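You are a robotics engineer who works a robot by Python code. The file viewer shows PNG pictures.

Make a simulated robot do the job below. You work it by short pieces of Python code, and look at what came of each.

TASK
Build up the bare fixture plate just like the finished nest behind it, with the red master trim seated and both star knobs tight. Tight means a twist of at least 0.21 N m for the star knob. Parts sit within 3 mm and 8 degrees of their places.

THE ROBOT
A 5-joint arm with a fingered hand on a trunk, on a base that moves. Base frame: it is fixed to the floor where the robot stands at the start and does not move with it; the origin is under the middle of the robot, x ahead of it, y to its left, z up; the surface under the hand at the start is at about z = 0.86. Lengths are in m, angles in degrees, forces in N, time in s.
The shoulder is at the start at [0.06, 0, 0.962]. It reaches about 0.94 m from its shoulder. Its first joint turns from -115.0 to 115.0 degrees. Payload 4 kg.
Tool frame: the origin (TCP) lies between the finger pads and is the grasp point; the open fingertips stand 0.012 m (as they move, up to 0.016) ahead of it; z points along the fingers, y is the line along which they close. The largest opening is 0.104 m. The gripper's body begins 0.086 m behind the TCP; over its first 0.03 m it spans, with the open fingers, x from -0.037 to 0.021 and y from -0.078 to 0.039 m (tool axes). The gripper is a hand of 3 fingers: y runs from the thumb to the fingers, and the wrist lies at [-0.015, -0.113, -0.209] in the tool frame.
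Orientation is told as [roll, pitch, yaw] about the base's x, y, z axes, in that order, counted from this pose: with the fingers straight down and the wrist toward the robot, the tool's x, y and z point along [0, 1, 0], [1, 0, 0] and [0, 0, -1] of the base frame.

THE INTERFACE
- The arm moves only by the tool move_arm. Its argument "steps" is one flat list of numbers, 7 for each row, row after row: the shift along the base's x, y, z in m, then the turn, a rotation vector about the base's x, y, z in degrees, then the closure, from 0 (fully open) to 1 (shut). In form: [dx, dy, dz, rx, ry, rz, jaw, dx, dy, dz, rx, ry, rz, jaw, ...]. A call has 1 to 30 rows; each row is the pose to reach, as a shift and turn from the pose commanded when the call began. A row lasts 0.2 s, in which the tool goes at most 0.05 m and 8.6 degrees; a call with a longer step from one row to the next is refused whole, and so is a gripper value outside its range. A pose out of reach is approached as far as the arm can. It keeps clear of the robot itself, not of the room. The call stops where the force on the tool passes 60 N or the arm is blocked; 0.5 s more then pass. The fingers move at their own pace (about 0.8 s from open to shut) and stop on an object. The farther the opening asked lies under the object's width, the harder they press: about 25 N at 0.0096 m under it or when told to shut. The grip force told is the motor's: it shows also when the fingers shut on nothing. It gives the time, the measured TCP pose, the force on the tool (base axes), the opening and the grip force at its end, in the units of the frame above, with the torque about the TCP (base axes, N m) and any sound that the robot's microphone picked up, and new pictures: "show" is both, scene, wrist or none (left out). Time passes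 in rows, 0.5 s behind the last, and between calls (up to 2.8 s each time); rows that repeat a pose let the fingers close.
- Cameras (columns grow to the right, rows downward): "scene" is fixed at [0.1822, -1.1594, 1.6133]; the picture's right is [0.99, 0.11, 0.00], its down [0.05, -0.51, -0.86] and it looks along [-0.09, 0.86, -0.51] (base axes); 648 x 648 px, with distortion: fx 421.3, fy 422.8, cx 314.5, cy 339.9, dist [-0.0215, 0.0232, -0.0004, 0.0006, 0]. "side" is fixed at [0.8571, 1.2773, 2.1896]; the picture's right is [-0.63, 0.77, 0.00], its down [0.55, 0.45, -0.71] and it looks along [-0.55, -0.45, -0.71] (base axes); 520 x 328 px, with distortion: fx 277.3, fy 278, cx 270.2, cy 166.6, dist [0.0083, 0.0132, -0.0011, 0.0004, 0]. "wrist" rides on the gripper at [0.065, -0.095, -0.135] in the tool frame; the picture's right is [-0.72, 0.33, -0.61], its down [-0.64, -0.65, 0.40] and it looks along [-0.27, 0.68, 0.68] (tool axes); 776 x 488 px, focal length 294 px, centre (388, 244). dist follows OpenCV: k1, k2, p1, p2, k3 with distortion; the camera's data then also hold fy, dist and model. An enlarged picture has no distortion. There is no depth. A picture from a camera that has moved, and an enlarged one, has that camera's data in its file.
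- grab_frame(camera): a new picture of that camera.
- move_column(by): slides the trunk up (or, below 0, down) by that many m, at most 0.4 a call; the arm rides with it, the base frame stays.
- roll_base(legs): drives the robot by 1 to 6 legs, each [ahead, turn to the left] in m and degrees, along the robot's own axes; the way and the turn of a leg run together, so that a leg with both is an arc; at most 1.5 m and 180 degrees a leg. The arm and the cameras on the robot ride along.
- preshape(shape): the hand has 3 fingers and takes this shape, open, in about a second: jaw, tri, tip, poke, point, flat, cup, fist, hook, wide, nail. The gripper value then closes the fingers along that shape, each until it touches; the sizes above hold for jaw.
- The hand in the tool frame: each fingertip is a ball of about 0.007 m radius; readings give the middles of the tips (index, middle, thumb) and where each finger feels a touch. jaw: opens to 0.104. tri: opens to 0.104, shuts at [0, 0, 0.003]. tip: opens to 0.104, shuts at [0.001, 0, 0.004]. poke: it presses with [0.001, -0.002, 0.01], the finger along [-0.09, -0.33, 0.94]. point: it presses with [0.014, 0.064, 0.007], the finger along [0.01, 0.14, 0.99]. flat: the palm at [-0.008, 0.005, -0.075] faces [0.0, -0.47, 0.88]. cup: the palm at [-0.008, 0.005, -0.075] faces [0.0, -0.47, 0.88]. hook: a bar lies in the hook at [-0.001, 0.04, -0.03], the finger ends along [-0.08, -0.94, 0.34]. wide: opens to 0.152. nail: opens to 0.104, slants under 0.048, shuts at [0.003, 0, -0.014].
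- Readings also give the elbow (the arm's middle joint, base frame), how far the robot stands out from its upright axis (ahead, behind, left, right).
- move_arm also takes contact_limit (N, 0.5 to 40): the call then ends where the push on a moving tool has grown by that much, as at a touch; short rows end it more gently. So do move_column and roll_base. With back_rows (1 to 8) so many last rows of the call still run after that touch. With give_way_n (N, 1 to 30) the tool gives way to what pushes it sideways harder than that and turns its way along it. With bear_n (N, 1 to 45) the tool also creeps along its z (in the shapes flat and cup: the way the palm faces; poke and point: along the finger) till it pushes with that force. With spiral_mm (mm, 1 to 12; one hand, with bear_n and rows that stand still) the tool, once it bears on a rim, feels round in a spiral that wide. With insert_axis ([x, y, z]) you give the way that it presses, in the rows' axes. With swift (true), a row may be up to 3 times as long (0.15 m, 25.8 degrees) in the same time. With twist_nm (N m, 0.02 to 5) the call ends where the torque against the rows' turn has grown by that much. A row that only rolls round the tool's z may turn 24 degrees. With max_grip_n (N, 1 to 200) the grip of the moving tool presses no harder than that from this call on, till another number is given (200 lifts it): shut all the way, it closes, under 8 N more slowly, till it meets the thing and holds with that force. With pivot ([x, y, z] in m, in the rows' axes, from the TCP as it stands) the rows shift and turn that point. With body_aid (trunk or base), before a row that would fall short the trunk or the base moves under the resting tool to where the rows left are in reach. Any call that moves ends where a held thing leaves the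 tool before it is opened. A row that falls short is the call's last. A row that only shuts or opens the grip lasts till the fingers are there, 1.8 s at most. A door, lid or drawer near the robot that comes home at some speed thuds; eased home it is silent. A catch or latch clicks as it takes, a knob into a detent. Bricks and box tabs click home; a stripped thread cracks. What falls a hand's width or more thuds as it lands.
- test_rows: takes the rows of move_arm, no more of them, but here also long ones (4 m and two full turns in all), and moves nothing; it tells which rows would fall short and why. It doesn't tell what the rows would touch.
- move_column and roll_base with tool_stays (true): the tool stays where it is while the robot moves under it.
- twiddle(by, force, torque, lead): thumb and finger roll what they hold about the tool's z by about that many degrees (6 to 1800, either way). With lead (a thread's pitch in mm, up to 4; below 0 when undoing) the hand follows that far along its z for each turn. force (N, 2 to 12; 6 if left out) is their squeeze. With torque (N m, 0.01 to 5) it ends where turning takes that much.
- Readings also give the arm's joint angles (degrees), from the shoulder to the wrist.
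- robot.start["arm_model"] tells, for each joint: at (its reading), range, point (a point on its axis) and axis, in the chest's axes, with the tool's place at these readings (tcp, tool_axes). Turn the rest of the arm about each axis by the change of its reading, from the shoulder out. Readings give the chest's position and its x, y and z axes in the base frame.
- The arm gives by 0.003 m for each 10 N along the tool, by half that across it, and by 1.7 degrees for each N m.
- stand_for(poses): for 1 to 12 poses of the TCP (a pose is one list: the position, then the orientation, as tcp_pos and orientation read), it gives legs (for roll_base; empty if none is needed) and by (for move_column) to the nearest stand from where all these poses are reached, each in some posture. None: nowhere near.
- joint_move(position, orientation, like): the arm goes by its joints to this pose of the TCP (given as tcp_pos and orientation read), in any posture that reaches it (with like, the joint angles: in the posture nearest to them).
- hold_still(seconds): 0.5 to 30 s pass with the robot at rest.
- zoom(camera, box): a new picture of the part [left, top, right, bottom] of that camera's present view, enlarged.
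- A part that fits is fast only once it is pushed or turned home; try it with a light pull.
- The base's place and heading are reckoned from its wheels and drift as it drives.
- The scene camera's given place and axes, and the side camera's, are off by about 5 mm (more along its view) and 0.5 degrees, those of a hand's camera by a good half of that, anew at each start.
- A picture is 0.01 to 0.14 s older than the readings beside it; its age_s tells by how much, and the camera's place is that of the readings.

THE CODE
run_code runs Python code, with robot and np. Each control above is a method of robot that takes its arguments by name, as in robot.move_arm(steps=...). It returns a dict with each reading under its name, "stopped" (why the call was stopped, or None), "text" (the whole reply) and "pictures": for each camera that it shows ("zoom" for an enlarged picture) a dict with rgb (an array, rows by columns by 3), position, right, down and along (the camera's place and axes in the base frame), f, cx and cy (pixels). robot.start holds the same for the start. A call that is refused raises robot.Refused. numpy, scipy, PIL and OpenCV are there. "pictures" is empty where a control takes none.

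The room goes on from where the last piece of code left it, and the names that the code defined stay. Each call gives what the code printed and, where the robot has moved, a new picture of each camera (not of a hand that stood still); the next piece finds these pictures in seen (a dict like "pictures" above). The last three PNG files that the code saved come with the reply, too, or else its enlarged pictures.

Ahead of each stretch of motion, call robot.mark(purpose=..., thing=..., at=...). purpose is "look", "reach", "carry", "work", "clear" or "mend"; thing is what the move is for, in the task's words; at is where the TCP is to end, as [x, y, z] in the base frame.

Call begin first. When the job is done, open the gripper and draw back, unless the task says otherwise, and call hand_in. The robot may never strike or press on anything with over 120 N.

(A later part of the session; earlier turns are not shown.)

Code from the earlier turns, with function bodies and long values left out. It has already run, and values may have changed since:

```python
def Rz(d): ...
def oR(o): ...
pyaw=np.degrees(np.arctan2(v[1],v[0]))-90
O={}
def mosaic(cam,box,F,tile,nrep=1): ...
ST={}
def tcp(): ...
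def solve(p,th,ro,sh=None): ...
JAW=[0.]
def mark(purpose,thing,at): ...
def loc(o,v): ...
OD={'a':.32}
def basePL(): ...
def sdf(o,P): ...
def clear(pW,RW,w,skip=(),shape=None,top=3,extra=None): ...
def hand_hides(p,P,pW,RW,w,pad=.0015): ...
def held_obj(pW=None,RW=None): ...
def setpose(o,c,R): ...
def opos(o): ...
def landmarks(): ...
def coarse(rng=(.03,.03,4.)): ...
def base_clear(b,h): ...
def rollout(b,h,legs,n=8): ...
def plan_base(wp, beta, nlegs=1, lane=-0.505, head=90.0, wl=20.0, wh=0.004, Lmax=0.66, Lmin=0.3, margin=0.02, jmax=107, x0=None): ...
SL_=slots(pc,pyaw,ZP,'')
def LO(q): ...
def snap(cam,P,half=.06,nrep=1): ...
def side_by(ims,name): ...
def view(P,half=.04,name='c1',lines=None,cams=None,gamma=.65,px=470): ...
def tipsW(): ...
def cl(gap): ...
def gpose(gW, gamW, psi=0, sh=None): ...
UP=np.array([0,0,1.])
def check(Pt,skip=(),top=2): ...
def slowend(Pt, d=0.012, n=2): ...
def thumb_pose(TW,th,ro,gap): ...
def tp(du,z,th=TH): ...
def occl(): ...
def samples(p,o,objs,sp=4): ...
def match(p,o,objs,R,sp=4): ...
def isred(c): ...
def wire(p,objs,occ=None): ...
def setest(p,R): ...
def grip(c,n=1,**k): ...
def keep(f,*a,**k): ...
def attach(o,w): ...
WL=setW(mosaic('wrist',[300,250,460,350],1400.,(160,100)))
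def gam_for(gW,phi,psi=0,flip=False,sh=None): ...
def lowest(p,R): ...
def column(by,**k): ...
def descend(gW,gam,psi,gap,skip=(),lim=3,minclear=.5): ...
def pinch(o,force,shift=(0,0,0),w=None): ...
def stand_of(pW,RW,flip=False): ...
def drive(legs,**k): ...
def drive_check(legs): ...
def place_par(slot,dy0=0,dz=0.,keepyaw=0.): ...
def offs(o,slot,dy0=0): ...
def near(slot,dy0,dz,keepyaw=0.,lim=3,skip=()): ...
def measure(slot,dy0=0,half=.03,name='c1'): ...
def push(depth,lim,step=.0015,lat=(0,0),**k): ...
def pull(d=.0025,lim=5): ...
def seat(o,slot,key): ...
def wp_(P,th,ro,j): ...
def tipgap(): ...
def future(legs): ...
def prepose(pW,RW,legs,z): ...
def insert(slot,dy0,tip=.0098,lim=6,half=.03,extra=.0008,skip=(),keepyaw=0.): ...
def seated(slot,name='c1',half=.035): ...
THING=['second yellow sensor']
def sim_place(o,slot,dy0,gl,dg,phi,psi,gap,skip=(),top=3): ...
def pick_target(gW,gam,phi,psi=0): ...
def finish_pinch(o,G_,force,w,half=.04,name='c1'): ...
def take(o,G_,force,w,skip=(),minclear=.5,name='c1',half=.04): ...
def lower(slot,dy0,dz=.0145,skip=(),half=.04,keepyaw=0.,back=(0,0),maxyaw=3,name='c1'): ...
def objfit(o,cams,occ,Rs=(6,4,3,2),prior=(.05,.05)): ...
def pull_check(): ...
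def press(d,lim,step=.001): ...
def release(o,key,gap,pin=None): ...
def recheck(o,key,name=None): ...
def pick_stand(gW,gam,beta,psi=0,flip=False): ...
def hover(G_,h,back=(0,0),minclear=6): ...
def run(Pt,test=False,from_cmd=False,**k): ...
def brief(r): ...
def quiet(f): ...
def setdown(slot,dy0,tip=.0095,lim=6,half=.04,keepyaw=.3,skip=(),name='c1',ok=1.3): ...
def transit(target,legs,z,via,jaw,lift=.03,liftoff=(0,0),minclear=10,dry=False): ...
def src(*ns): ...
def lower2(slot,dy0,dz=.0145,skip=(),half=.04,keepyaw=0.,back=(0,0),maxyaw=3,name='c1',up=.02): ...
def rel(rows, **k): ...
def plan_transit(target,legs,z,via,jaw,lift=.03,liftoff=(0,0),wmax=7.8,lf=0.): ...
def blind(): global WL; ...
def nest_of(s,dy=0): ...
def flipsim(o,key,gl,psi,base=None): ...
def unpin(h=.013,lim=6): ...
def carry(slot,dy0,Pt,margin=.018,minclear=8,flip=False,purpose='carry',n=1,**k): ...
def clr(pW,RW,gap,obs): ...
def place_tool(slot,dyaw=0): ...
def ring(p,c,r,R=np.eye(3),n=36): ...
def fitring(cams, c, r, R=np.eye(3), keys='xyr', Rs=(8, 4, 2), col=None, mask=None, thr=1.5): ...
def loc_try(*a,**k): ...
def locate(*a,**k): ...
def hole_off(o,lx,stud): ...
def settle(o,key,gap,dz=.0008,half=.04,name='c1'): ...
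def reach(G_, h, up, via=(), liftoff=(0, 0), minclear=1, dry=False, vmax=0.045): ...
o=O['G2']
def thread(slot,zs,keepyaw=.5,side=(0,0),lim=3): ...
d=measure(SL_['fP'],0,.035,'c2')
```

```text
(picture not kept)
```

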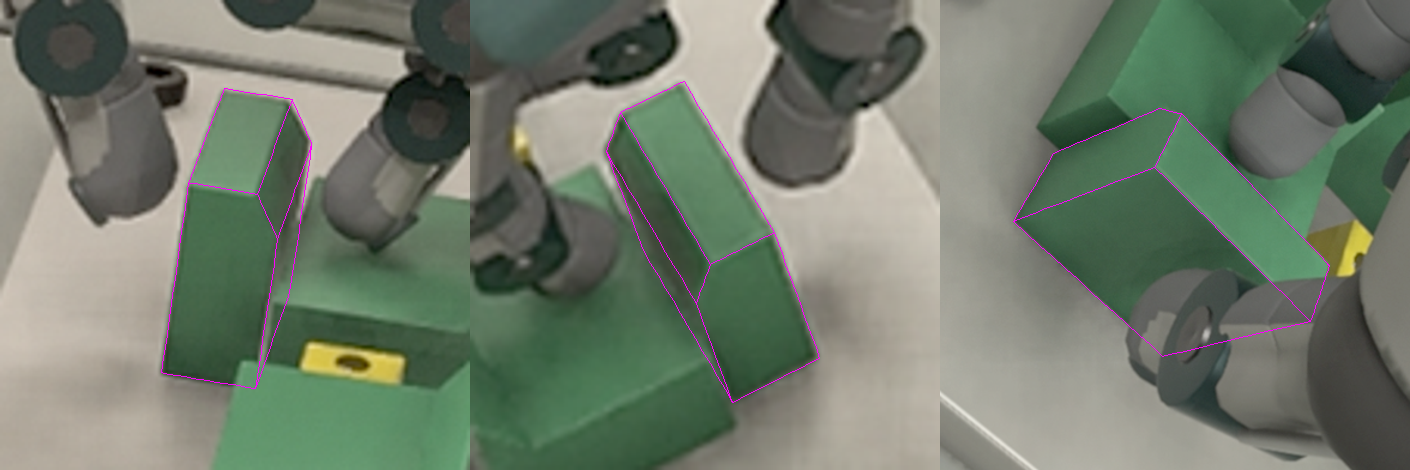

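```python
o=O['G3']; THING[0]='tall front guide'; gl=np.array([0,0,.0415]); G_=dict(g=loc(o,gl),gam=o['yaw'],psi=0,gap=.030)
p,th,ro,phi=gpose(G_['g'],G_['gam'],0); print(phi,solve(p,th,ro)[1:],stand_of(*pick_target(opos(SL_['fN'])+gl,SL_['fN']['yaw'],phi,0)))
reach(G_,.026,.055,via=[((-.045,-.04,.135),.3),((0,-.22,.135),.8)],liftoff=(-.003,0))
r=take(o,G_,11,.0138)
```

```text
21.444416346520494 (array([101.0449,  82.4633,  57.9337,  -2.3756,  33.1335]), np.float64(0.6434430929563344), np.float64(-61.20924072487862)) (array([-0.1536, -0.1713,  0.2458]), np.float64(25.885118091537493))
lean 21.4
clear: G2/3 G2/17 G1/42 G1/50 G1/67 studN/67 studN/57 studN/64 studN/81 SH/98 plate/118 G3/90 G3/66 G3/53 G3/25 G3/18 G3/15
t 293.2 F [0.3, -0.6, 0.4] w 0.0309 g 0.0 j [101, 78, 62, -2, 33] 
tool corr [ 0.1  0.5 -1.2] [-0.64 -0.03  0.05] dz -1.1 base [-0.526   0.0925] 56.86
clear: G3/10 G3/8 G3/8 G3/8
t 295.1 F [0.0, 0.1, 0.6] w 0.0309 g 0.1 j [101, 82, 58, -2, 33] 
tool corr [-1.7 -0.3  1.7] [-0.36 -0.02 -0.03] dz 0.5 base [-0.5274  0.0926] 56.83
pinch off target [0.9 0.3 2.2]
t 296.9 F [0.0, -0.2, -0.3] w 0.0101 g 10.7 j [101, 83, 58, -2, 33] 
    tips [[0.0007, 0.0099, 0.0039], [-0.0078, -0.0026, -0.0526], [0.001, -0.0138, 0.0032]]
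LOCATE REJECTED [-0.3 -0.3  2.2] [-0.08 -0.05 -0.09]
G3 n [85, 57, 109] med [0.11, 0.34, 0.13] hand shift [ 0.2 -0.2  0.1] | in-hand change [ 0.3 -1.8 -0.7] [ 2.1 -0.2 -1.9]
tips in part [[ 11.5   0.3  41.4]
 [-12.2   1.3  41.7]]
at 297 s; pictures: scene, wrist, side, c0.png, c1.png
```

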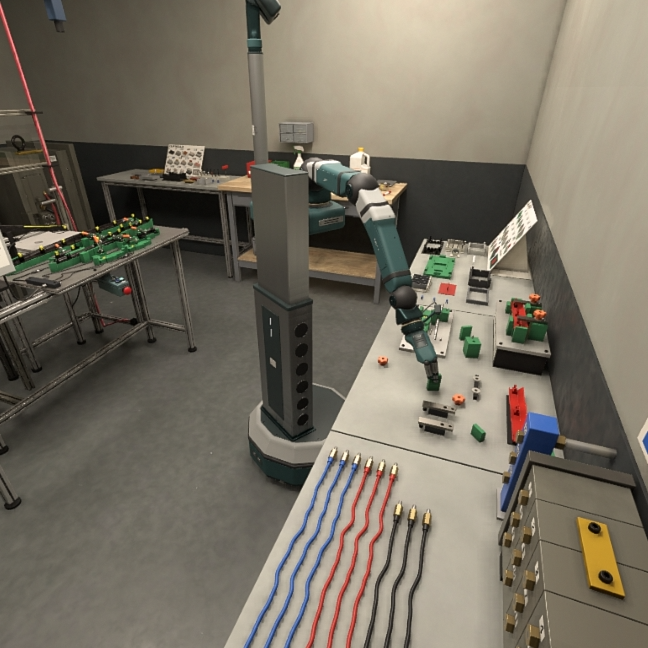

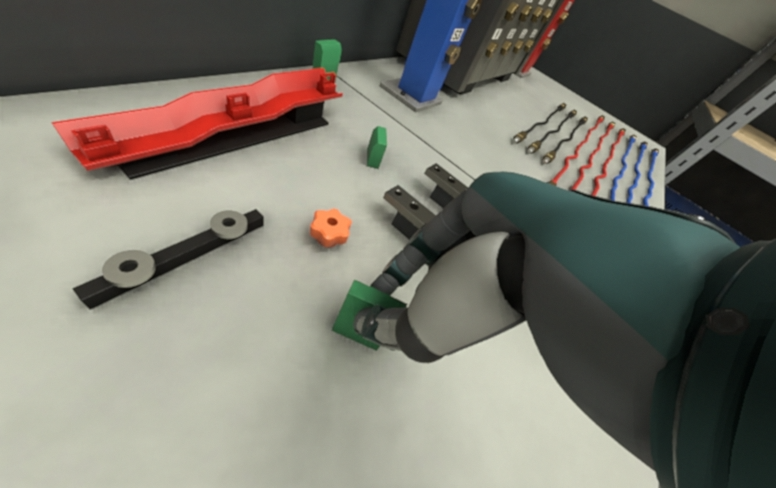

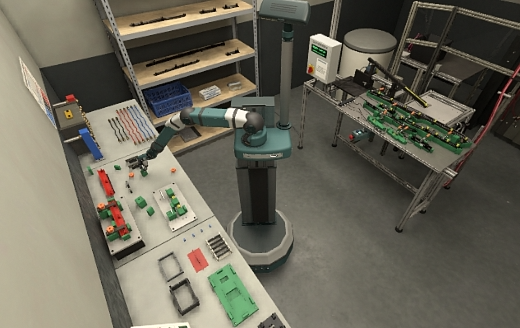

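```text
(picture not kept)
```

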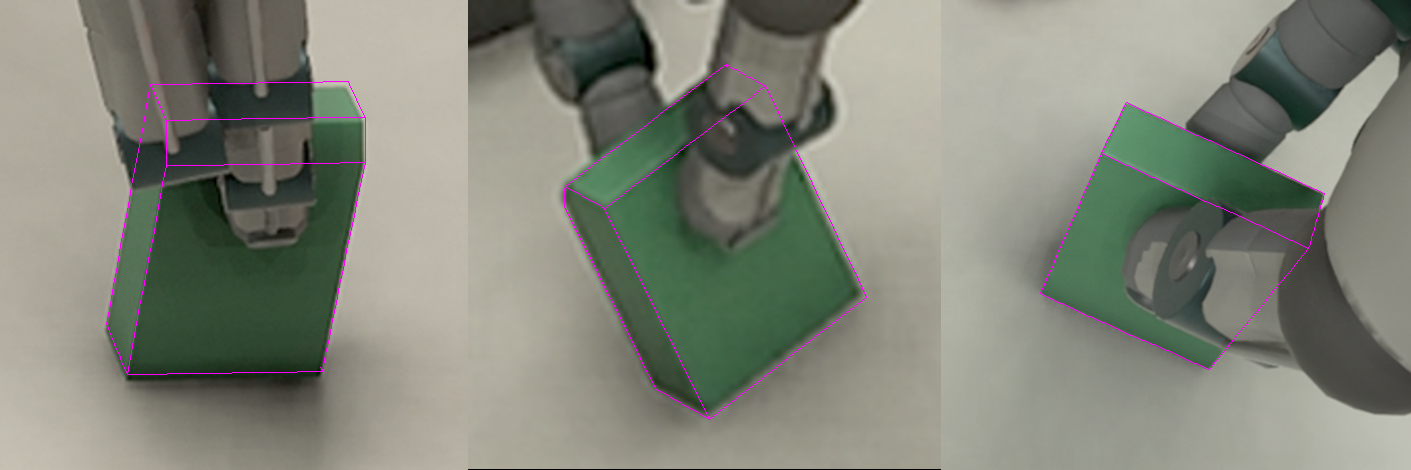

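```python
TW1=dict(mosaic('wrist',[40,30,480,320],1760.,(130,82)),**{k:WL[k] for k in('position','right','down','along')})
pWp,RWp=place_tool(SL_['fN'],0); print(stand_of(pWp,RWp))
KB=dict(lane=-.475,head=95,wl=2,wh=.001,Lmin=.28,margin=.02,x0=[[-.08,45],[-.4,-5]]); legs=plan_base(*stand_of(pWp,RWp),2,**KB)
Pt,m,b=plan_transit((pWp,RWp),legs,.15,[((-.02,-.2,.16),.5)],1,lift=.07,wmax=8.4)
for b_,h_ in rollout(*basePL(),legs,4): print(b_.round(3),round(h_))
```

```text
(array([-0.1606, -0.1671,  0.2432]), np.float64(23.023750840422963))
legs [[-0.1462, 42.75], [-0.3317, 1.84]] end [-0.496 -0.374] 101.4 wrist r 0.377 clear 0.062 cost 0.63
prepose [ 0.0031 -0.0198  0.15  ] 136.9 32.6 res -0.0
clear: table/5 table/28 table/68 table/84 table/95 plate/106 SH/93 studN/62 studN/33 studN/30 studN/48 G1/48
12 rows
[-0.544  0.06 ] 68
[-0.555  0.025] 78
[-0.559 -0.011] 89
[-0.556 -0.047] 100
[-0.542 -0.129] 100
[-0.528 -0.211] 100
[-0.512 -0.292] 101
[-0.496 -0.374] 101
at 297 s; pictures: 2093_zoom.png, 2094_zoom.png, 2095_zoom.png
```

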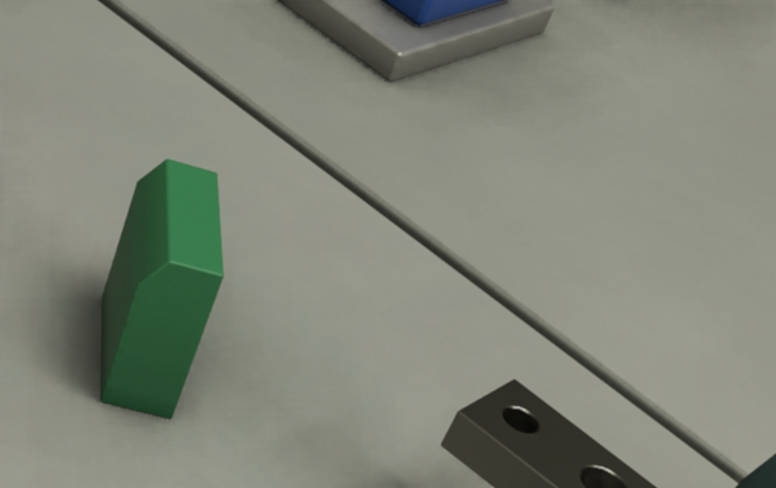

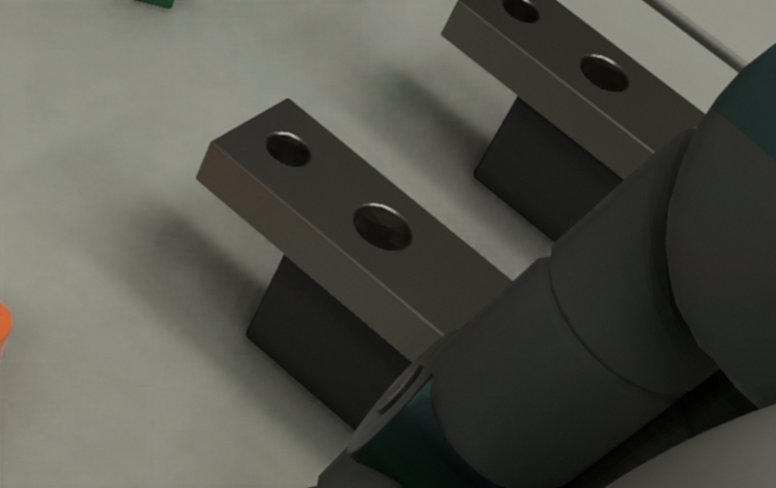

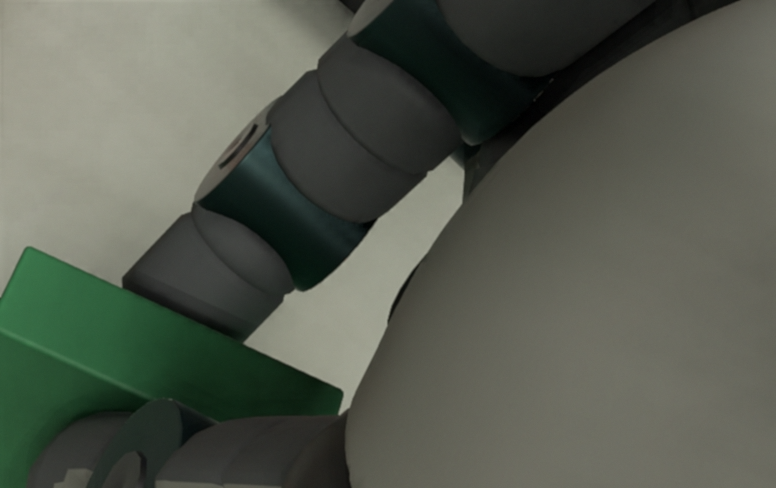

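```python
Pt,m,b=plan_transit((pWp,RWp),legs,.152,[((-.02,-.2,.16),.5)],1,lift=.07,wmax=8.4); assert m>2 and not b
carry(SL_['fN'],0,Pt,n=2,**KB); offs(o,SL_['fN']); print(ST['fingertips'])
```

```text
prepose [ 0.0031 -0.0198  0.152 ] 136.9 32.6 res -0.0
clear: table/5 table/28 table/68 table/84 table/95 plate/106 SH/93 studN/62 studN/33 studN/32 studN/49 G1/50
12 rows
t 299.8 F [0.0, 0.2, 0.1] w 0.0101 g 11.1 j [79, 47, 122, -33, 33] 
tool corr [ 1.1 -1.8  0.7] [-0.35 -0.1  -0.24] dz 1.4 base [-0.5256  0.0929] 56.59
G3 n [94, 62, 111] med [0.13, 0.14, 0.07] hand shift [-0.4 -0.1 -0.1] | in-hand change [-0.1  0.5  0.4] [-0.4 -0.2  0.1]
G3 n [95, 62, 111] med [0.14, 0.13, 0.08] hand shift [-0.1 -0.  -0. ] | in-hand change [0. 0. 0.] [ 0.   0.  -0.1]
(array([-0.1595, -0.1683,  0.244 ]), np.float64(23.53703494783707))
legs [[-0.1481, 42.93], [-0.3353, 1.83]] end [-0.495 -0.378] 101.4 wrist r 0.379 clear 0.059 cost 0.63
drive: hand (39.1, 'studP') base [67, 79, 87, 90, 90, 103, 120, 153, 187, 140, 94, 59]
t 304.3 F [0.3, -0.3, -0.5] w 0.0096 g 11.1 j [79, 47, 122, -33, 33] 
    base by wheels [-0.487 -0.378] 102.1
tool corr [ 0.6  0.8 -0.5] [ 0.12 -0.17  0.15] dz 0.7 base [-0.4887 -0.3858] 102.16
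G3 n [97, 62, 110] med [0.24, 0.26, 0.11] hand shift [-0.3 -0.  -0.2] | in-hand change [ 0.9 -0.3  0.4] [-0.5  0.4  3.3]
yaw left -1.5023074248972834 [(1.9, 'SH', 0), (28.1, 'studN', 10), (29.3, 'pin_fN0', 41)]
off slot mm [ 3.6 -5.5 96.1] yaw -2.9 lean u,v [ 0.4 -0.4]
[[0.0007, 0.0099, 0.0039], [-0.0079, -0.0019, -0.0594], [0.0008, -0.0123, 0.0032]]
at 304 s; pictures: scene, wrist, side, c0.png
```

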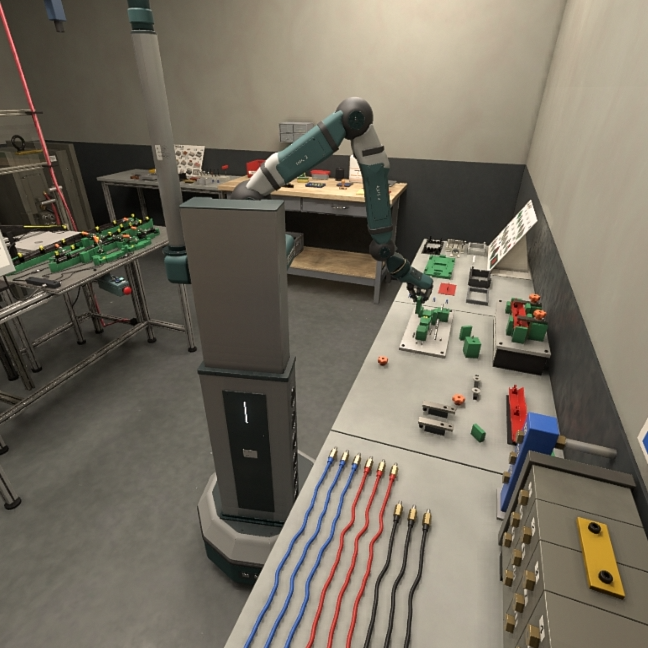

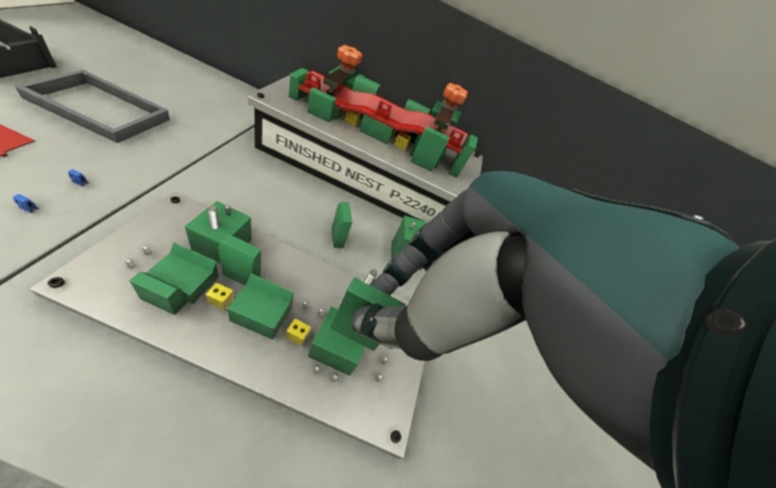

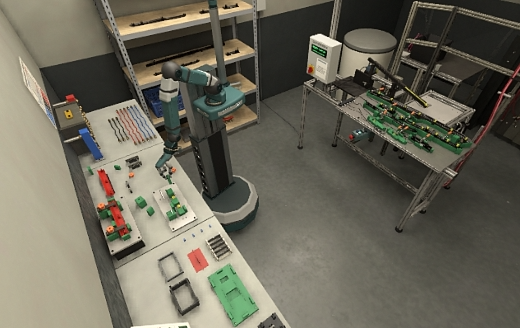

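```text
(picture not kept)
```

```python
def shifted(s,du,dv):
    s=dict(s); d=Rz(pyaw)@[du,dv,0]; s['x']+=d[0]; s['y']+=d[1]; return s
d=lower2(shifted(SL_['fN'],-.002,0),0,dz=.0155,back=(-.004,0),maxyaw=2.5,half=.04,keepyaw=.3)
```

```text
yaw left -1.41
clear: SH/49 SH/24 SH/8 SH/7 SH/6 SH/4 SH/3
t 306.1 F [0.2, -0.8, -1.0] w 0.0102 g 10.8 j [78, 61, 116, -40, 31] 
[[0.0007, 0.0099, 0.0039], [-0.0079, -0.0019, -0.0594], [-0.0009, -0.0126, 0.0031]]
tool corr [-0.9  0.4  0.4] [ 0.01 -0.23  0.1 ] dz 0.9 base [-0.4895 -0.3852] 102.33
G3 n [81, 51, 112] med [0.22, 0.53, 0.28] hand shift [0.2 0.  0.1] | in-hand change [-0.9  0.5  0. ] [ 0.7 -0.2 -2.5]
off slot mm [-0.5 -0.7 15.6] yaw 1.5 lean u,v [-0.5  0.5]
G3 n [81, 53, 112] med [0.27, 0.42, 0.25] hand shift [ 0.1 -0.   0. ] | in-hand change [ 0.  -0.  -0.1] [-0.1 -0.   0.1]
off slot mm [-0.5 -0.8 15.7] yaw 1.4 lean u,v [-0.5  0.5]
at 306 s; pictures: scene, wrist, side, c0.png, c1.png
```

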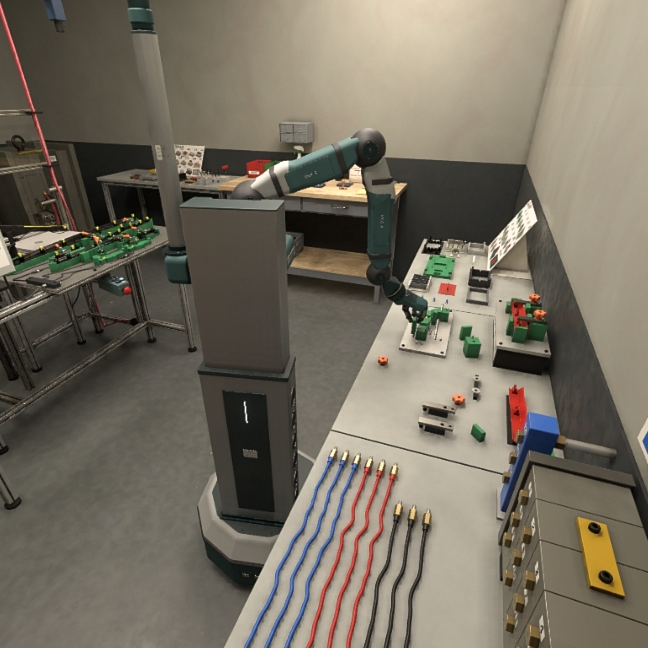

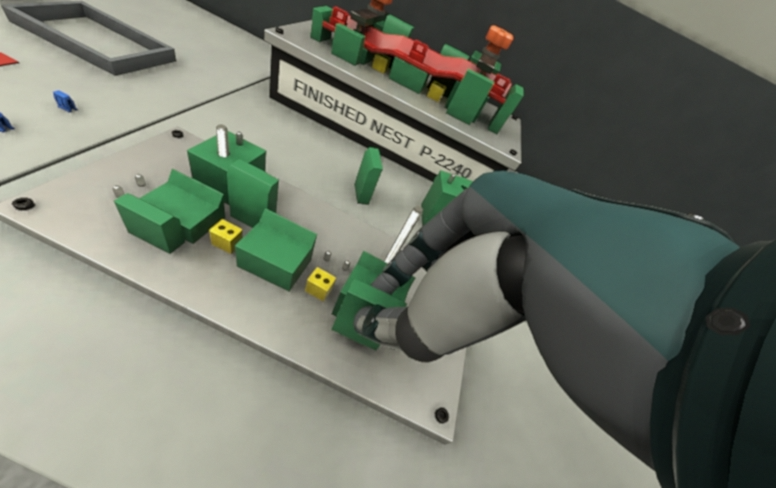

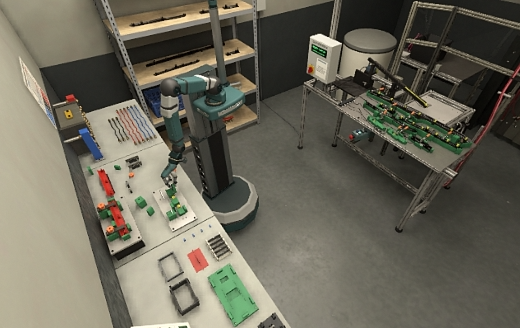

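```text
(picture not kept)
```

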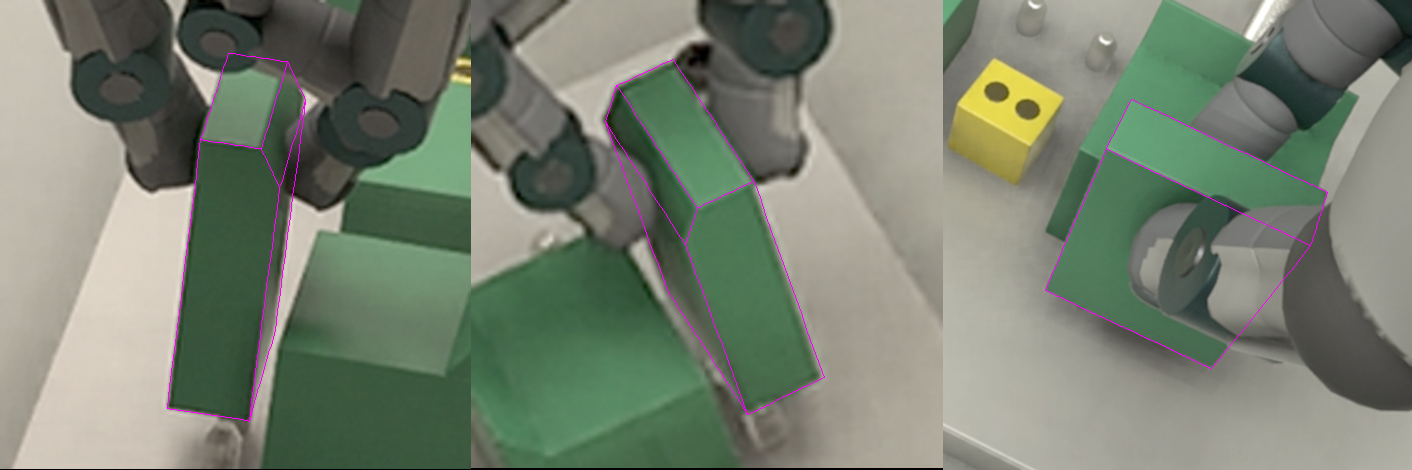

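```python
def putdown(o,key,gap,end=.003,half=.04,keepyaw=.6,lim=4):
    s=SL_[key]; mark('work',THING[0],tcp()[0]-UP*.012); z0=(opos(o)[2]-s['z'])
    r=thread(s,[z0-.001,z0*.5+.005,.0108,.0102],keepyaw); d=measure(s,0,half,None); assert np.hypot(d[0],d[1])<1.6
    n=int(np.ceil((d[2]*1e-3-end)/.0014)); r=rel([(-d[0]*.8e-3,-d[1]*.8e-3,-z) for z in np.linspace(0,d[2]*1e-3-end,n+1)[1:]],contact_limit=lim); d=measure(s,0,half,'c2')
    z=oR(o)[:,2]
    if d[2]<6.9 and np.hypot(d[0],d[1])<1.2 and z[2]>np.cos(np.radians(5)): ok=settle(o,key,gap,half=half); print('seated',ok); return ok
    print('not in'); return False
putdown(o,'fN',.022,end=.002)
```

```text
t 307.1 F [-0.3, -0.5, -1.0] w 0.0101 g 11.3 j [78, 62, 115, -39, 33] 
tool corr [-0.2  0.7  0. ] [ 0.04 -0.1  -0.  ] dz 1.0 base [-0.4893 -0.3843] 102.32
G3 n [84, 57, 111] med [0.35, 0.35, 0.25] hand shift [0.3 0.1 0.1] | in-hand change [ 0.3 -0.5 -0.2] [0.4 0.1 0.6]
off slot mm [-0.8  0.8 10.7] yaw -0.2 lean u,v [ 0.8 -0.2]
t 308.9 F [1.0, -0.3, -0.6] w 0.0101 g 11.3 j [78, 63, 114, -40, 32] 
tool corr [ 1.   1.5 -0.1] [ 0.08 -0.35 -0.2 ] dz 1.0 base [-0.4892 -0.3813] 102.12
G3 n [69, 49, 111] med [0.26, 0.38, 0.26] hand shift [0.4 0.  0.2] | in-hand change [0.1 0.3 0.6] [ 0.2  0.1 -0.2]
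off slot mm [ 0.4 -0.5  0.9] yaw 0.0 lean u,v [ 1.  -0.1]
t 310.5 F [0.2, 0.2, 0.2] w 0.0222 g 0.1 j [78, 63, 114, -40, 32] 
tool corr [-0.3 -0.  -0.1] [ 0.07 -0.34  0.  ] dz 1.1 base [-0.4891 -0.3813] 102.13
G3 n [73, 54, 119] med [0.24, 0.21, 0.26] hand shift [ 0.1 -0.1  0. ]
off slot mm [ 0.1 -0.6 -0.1] yaw -0.4 lean u,v [0.2 0.1]
seated True
at 311 s; pictures: scene, wrist, side, c2.png, c0.png, c1.png
```

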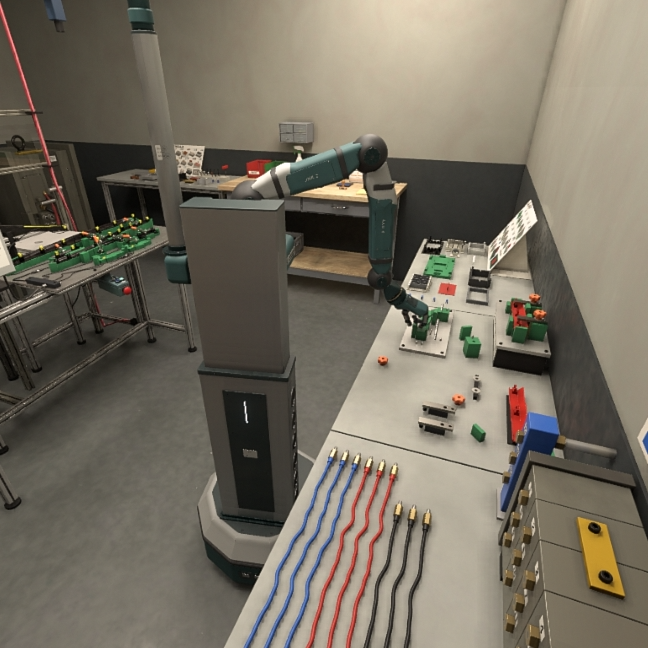

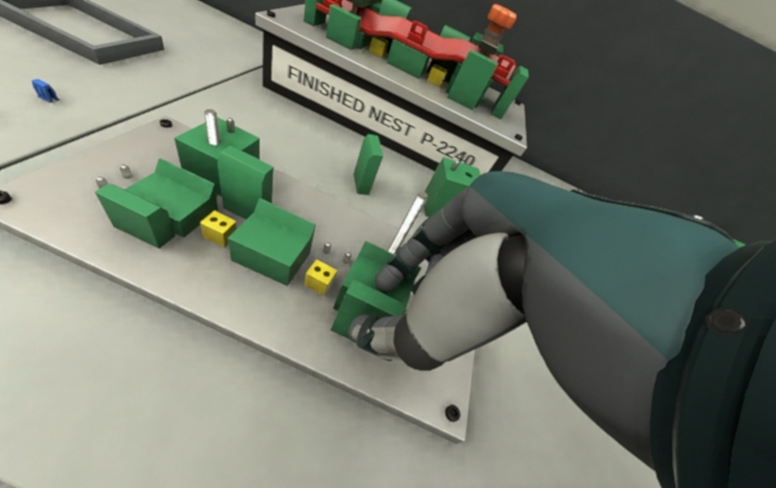

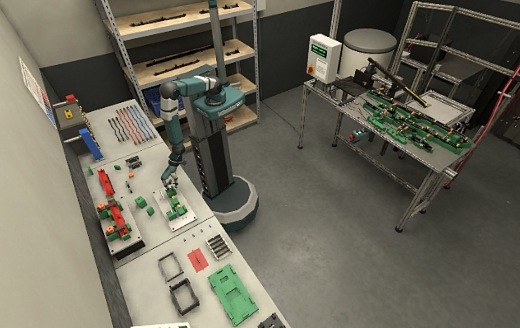

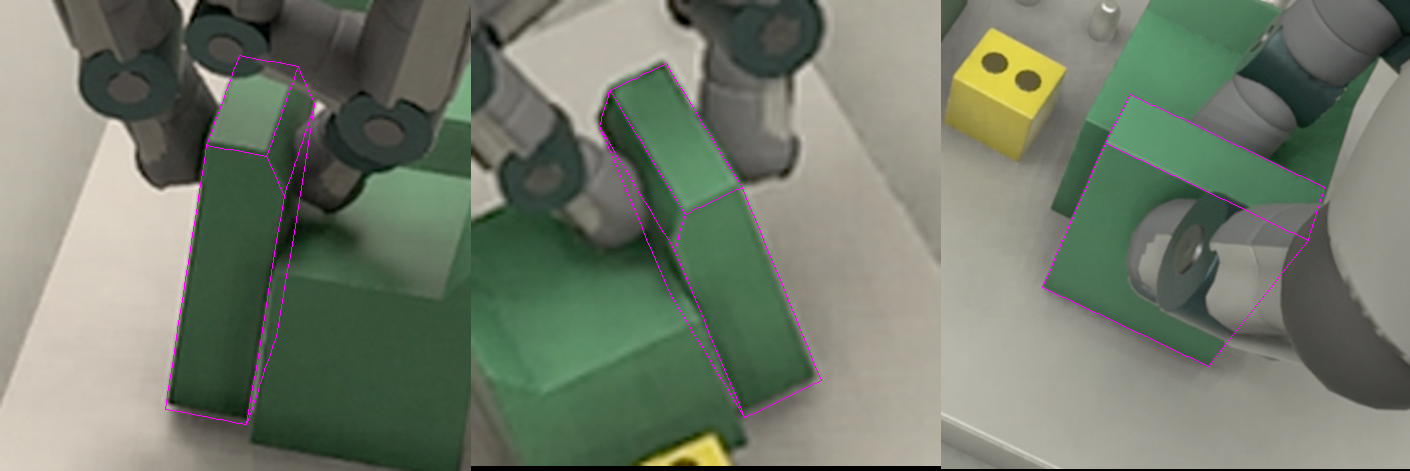

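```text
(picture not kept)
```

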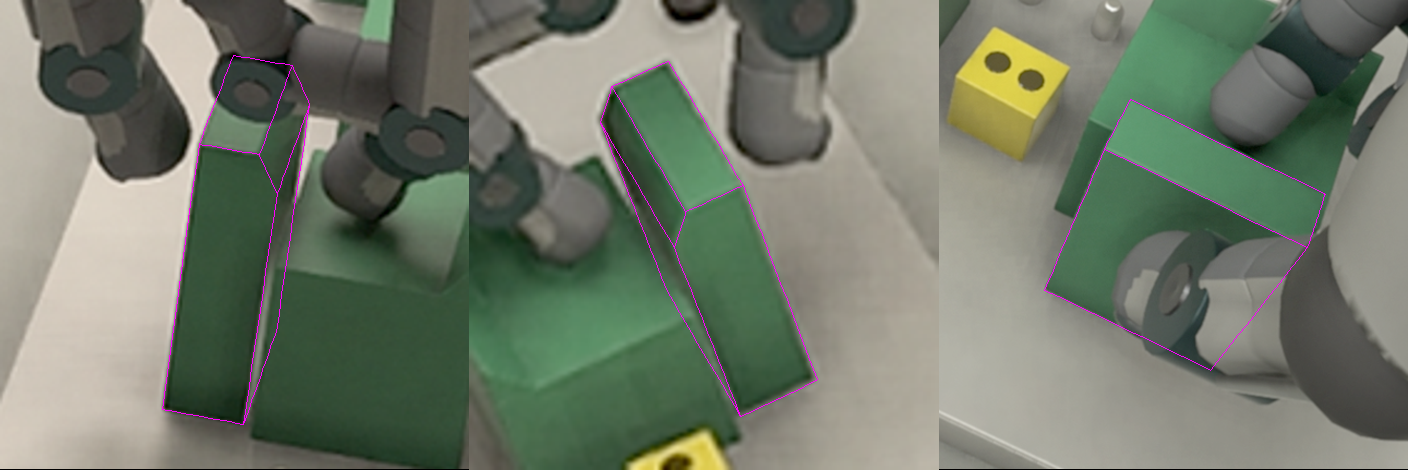

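```python
o=O['G7']; THING[0]='tall end guide'; gl=np.array([-.0003,0,.039]); G_=dict(g=loc(o,gl),gam=o['yaw']-90,psi=0,gap=.048)
p,th,ro,phi=gpose(G_['g'],G_['gam'],0); print(phi,solve(p,th,ro)[1:],sim_place(o,SL_['eN'],0,gl,-90,phi,0,.044))
reach(G_,.028,.06,via=[((.02,-.06,.135),.4)],liftoff=(-.002,0))
r=take(o,G_,13,.0337)
pWp,RWp=place_tool(SL_['eN'],0); print(stand_of(pWp,RWp))
KB=dict(lane=-.47,head=88,wl=2,wh=.002,Lmin=.28,margin=.02); legs=plan_base(*stand_of(pWp,RWp),1,**KB)
Pt,m,b=plan_transit((pWp,RWp),legs,.135,[((.06,-.16,.16),.4)],1,lift=.09,wmax=8.4)
```

```text
-4.072155520509495 (array([77.2276, 77.9358, 64.735 ,  0.1425, -6.7482]), np.float64(0.6262650742607087), np.float64(8.189594704623927)) [(20.2, 'SH', 1), (20.6, 'G3', 44), (27.3, 'studN', 10)]
lean -4.1
clear: G3/3 G3/14 studN/39 studN/34 studN/40 studN/36 studN/48 G7/51 G7/24 G7/17 G7/13
t 313.2 F [1.5, -0.9, 0.6] w 0.0465 g 0.0 j [77, 74, 68, 1, -6] 
tool corr [-0.5  1.6 -0.9] [0.43 0.17 0.36] dz 0.2 base [-0.4871 -0.3836] 102.49
clear: G7/9 G7/7 G7/7 G7/7
t 314.8 F [-0.2, -0.3, 0.7] w 0.0465 g 0.0 j [77, 78, 64, 0, -6] 
tool corr [ 0.3 -1.2  0.3] [ 0.36 -0.    0.1 ] dz 0.5 base [-0.4862 -0.3859] 102.59
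pinch off target [1.1 0.2 0.4]
t 316.8 F [-0.6, 0.2, -0.5] w 0.0279 g 12.7 j [77, 78, 64, 0, -6] 
    tips [[-0.0008, 0.0197, 0.0043], [-0.0077, -0.003, -0.0558], [0.0001, -0.0245, 0.0029]]
tool corr [ 0.2 -0.7  0.2] [ 0.33  0.11 -0.06] dz 0.7 base [-0.4864 -0.386 ] 102.53
G7 n [106, 66, 175] med [0.36, 0.43, 0.35] hand shift [ 0.   0.1 -0. ] | in-hand change [ 0.6 -0.6 -0.2] [-0.3  0.6  0. ]
tips in part [[ -0.8 -21.4  38. ]
 [  0.   22.8  39.5]]
(array([-0.1264, -0.1265,  0.2645]), np.float64(-5.723549179266286))
legs [[0.2386, -16.16]] end [-0.505 -0.149] 86.4 wrist r 0.377 clear 0.067 cost 0.28
prepose [-0.0206 -0.2285  0.135 ] 143.0 -7.4 res 0.0
clear: table/4 table/28 CH/64 CH/60 studN/43 studN/59 studN/81 plate/94 plate/94 K1/92
10 rows
at 317 s; pictures: scene, wrist, side, c0.png, c1.png
```

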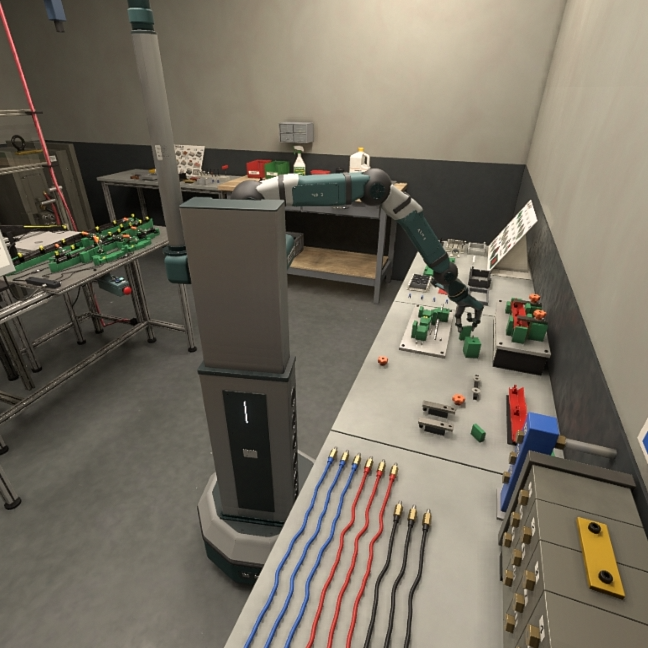

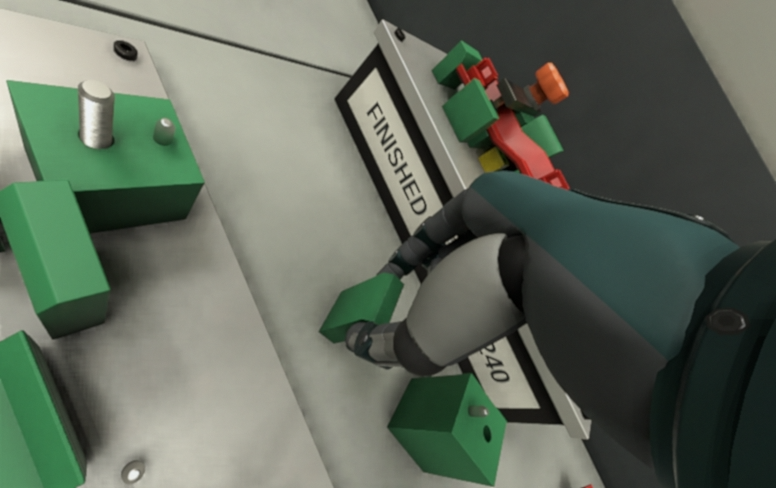

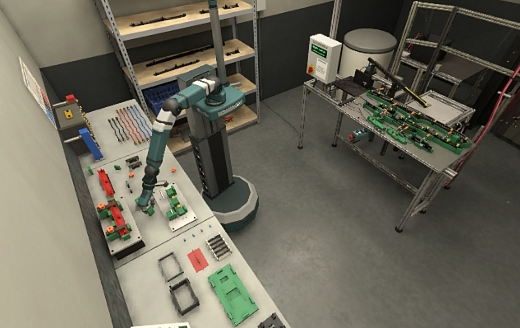

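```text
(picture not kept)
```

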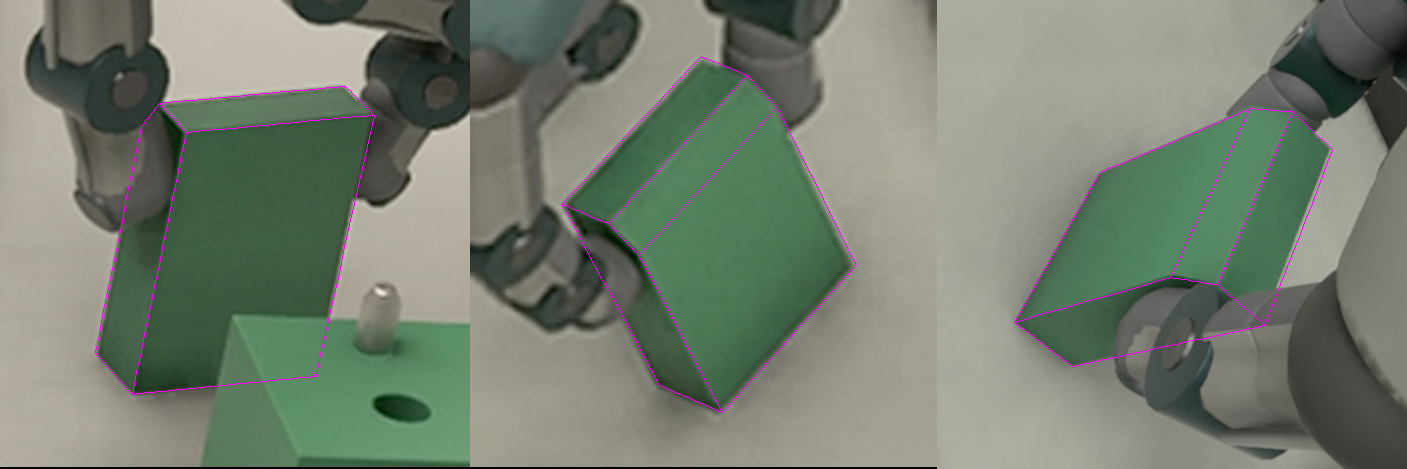

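```python
assert m>2 and not b; carry(SL_['eN'],0,Pt,**KB); d=lower2(SL_['eN'],0,dz=.0155,back=(0,-.003),maxyaw=3,keepyaw=.3)
```

```text
t 319.2 F [0.7, 0.2, -0.4] w 0.0278 g 12.8 j [92, 46, 123, -26, -7] 
tool corr [-2.2  1.8  0. ] [ 0.24 -0.06 -0.11] dz 0.7 base [-0.4889 -0.3832] 102.43
G7 n [142, 63, 175] med [0.24, 0.23, 0.4] hand shift [0.5 0.3 0.1] | in-hand change [-0.4  0.2  0.2] [ 0.  -0.2 -0.2]
G7 n [142, 64, 175] med [0.2, 0.24, 0.36] hand shift [ 0.1  0.1 -0. ] | in-hand change [ 0. -0. -0.] [-0.1  0.   0. ]
(array([-0.1264, -0.1267,  0.2648]), np.float64(-5.627765640341238))
legs [[0.2347, -16.09]] end [-0.506 -0.15 ] 86.3 wrist r 0.378 clear 0.069 cost 0.28
drive: hand (38.0, 'G3') base [76, 101, 127, 153, 156, 130]
t 321.1 F [0.9, -0.1, 1.2] w 0.0275 g 13.0 j [92, 46, 122, -26, -7] 
    base by wheels [-0.506 -0.157] 85.8
tool corr [ 1.4  0.3 -1.5] [ 0.36 -0.03  0.28] dz -0.7 base [-0.505  -0.1532] 86.21
G7 n [136, 67, 169] med [0.3, 0.3, 0.17] hand shift [0.1 0.2 0.1] | in-hand change [ 0.  -0.1 -0. ] [-0.  -0.6  0. ]
yaw left -0.5398718580210603 [(19.1, 'SH', 1), (20.9, 'G3', 45), (26.6, 'pin_eN1', 0)]
yaw left -0.54
clear: G3/33 SH/23 SH/22 pin_eN0/21 pin_eN0/16 pin_eN1/13 pin_eN1/11
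t 323.0 F [-0.2, 0.3, 0.9] w 0.0275 g 13.0 j [91, 57, 117, -31, -6] 
[[-0.0008, 0.0197, 0.0043], [-0.008, -0.0034, -0.0587], [0.0001, -0.0245, 0.0029]]
tool corr [-0.1  0.8 -0.3] [ 0.17 -0.05  0.11] dz -0.9 base [-0.5062 -0.1529] 86.28
G7 n [132, 54, 172] med [0.24, 0.5, 0.31] hand shift [0.1 0.  0. ] | in-hand change [-0.1  0.2  0.3] [0.  0.  0.1]
off slot mm [ 0.2  1.3 14.7] yaw -0.4 lean u,v [ 0.1 -0. ]
G7 n [132, 54, 172] med [0.23, 0.47, 0.31] hand shift [ 0.  0. -0.] | in-hand change [ 0. -0. -0.] [-0. -0. -0.]
off slot mm [ 0.2  1.3 14.7] yaw -0.4 lean u,v [0.1 0. ]
at 323 s; pictures: scene, wrist, side, c0.png, c1.png
```

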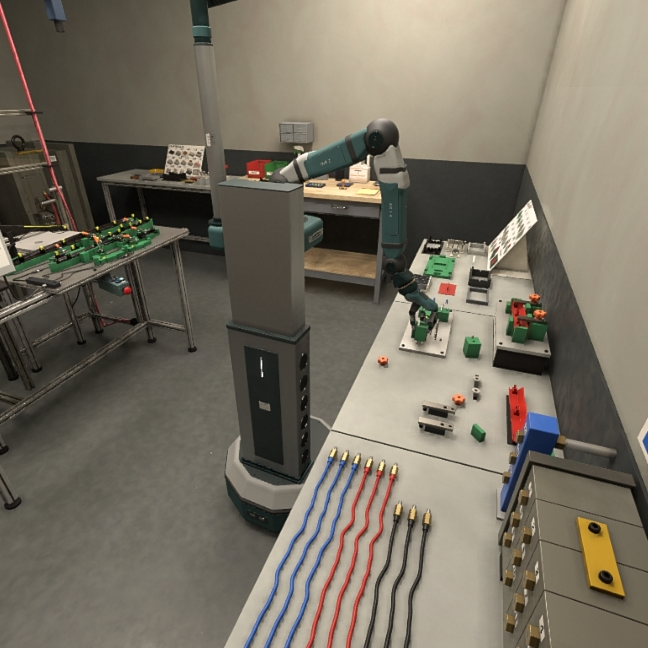

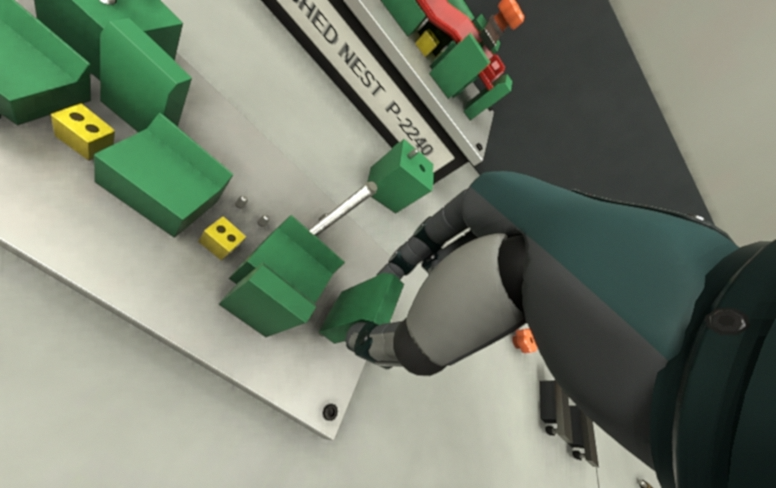

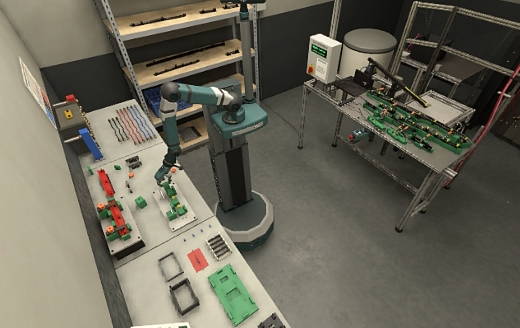

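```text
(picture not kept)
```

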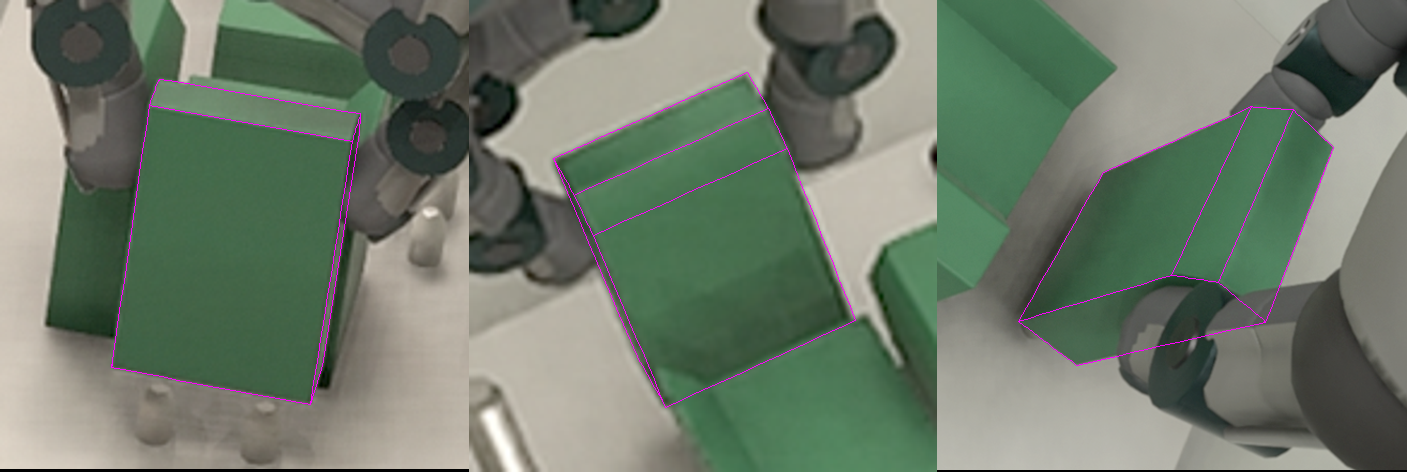

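```python
putdown(o,'eN',.044,end=.001)
```

```text
t 324.0 F [1.0, 0.7, -0.9] w 0.0275 g 13.1 j [92, 58, 117, -31, -6] 
tool corr [-0.9 -1.1  0.6] [ 0.16 -0.01 -0.25] dz -0.3 base [-0.507  -0.1519] 86.03
G7 n [130, 55, 174] med [0.28, 0.4, 0.26] hand shift [0.5 0.2 0.3] | in-hand change [ 0.1 -0.1 -0.3] [-0.1 -0.1 -0. ]
off slot mm [-0.6 -0.3 11.2] yaw -0.4 lean u,v [0.  0.1]
t 326.0 F [-0.5, 0.3, -0.5] w 0.0275 g 13.3 j [91, 60, 116, -32, -6] 
tool corr [ 0.3 -2.1  0.4] [-0.02 -0.06 -0.01] dz 0.3 base [-0.5062 -0.1537] 86.02
G7 n [128, 50, 166] med [0.24, 0.47, 0.28] hand shift [0.2 0.1 0.2] | in-hand change [-0.2  0.   0. ] [-0.  -0.3 -0.1]
off slot mm [ 0.6 -0.4  1.1] yaw -0.4 lean u,v [0.1 0.3]
t 328.0 F [-0.4, 0.3, 0.0] w 0.0437 g 0.1 j [91, 59, 116, -32, -6] 
tool corr [ 1.  -0.4 -1.7] [ 0.05 -0.11  0.17] dz -1.2 base [-0.5048 -0.1555] 86.19
G7 n [136, 56, 181] med [0.19, 0.35, 0.22] hand shift [0.2 0.1 0. ]
off slot mm [ 0.1 -0.6 -0.1] yaw -0.5 lean u,v [0.2 0.3]
seated True
at 328 s; pictures: scene, wrist, side, c2.png, c0.png, c1.png
```

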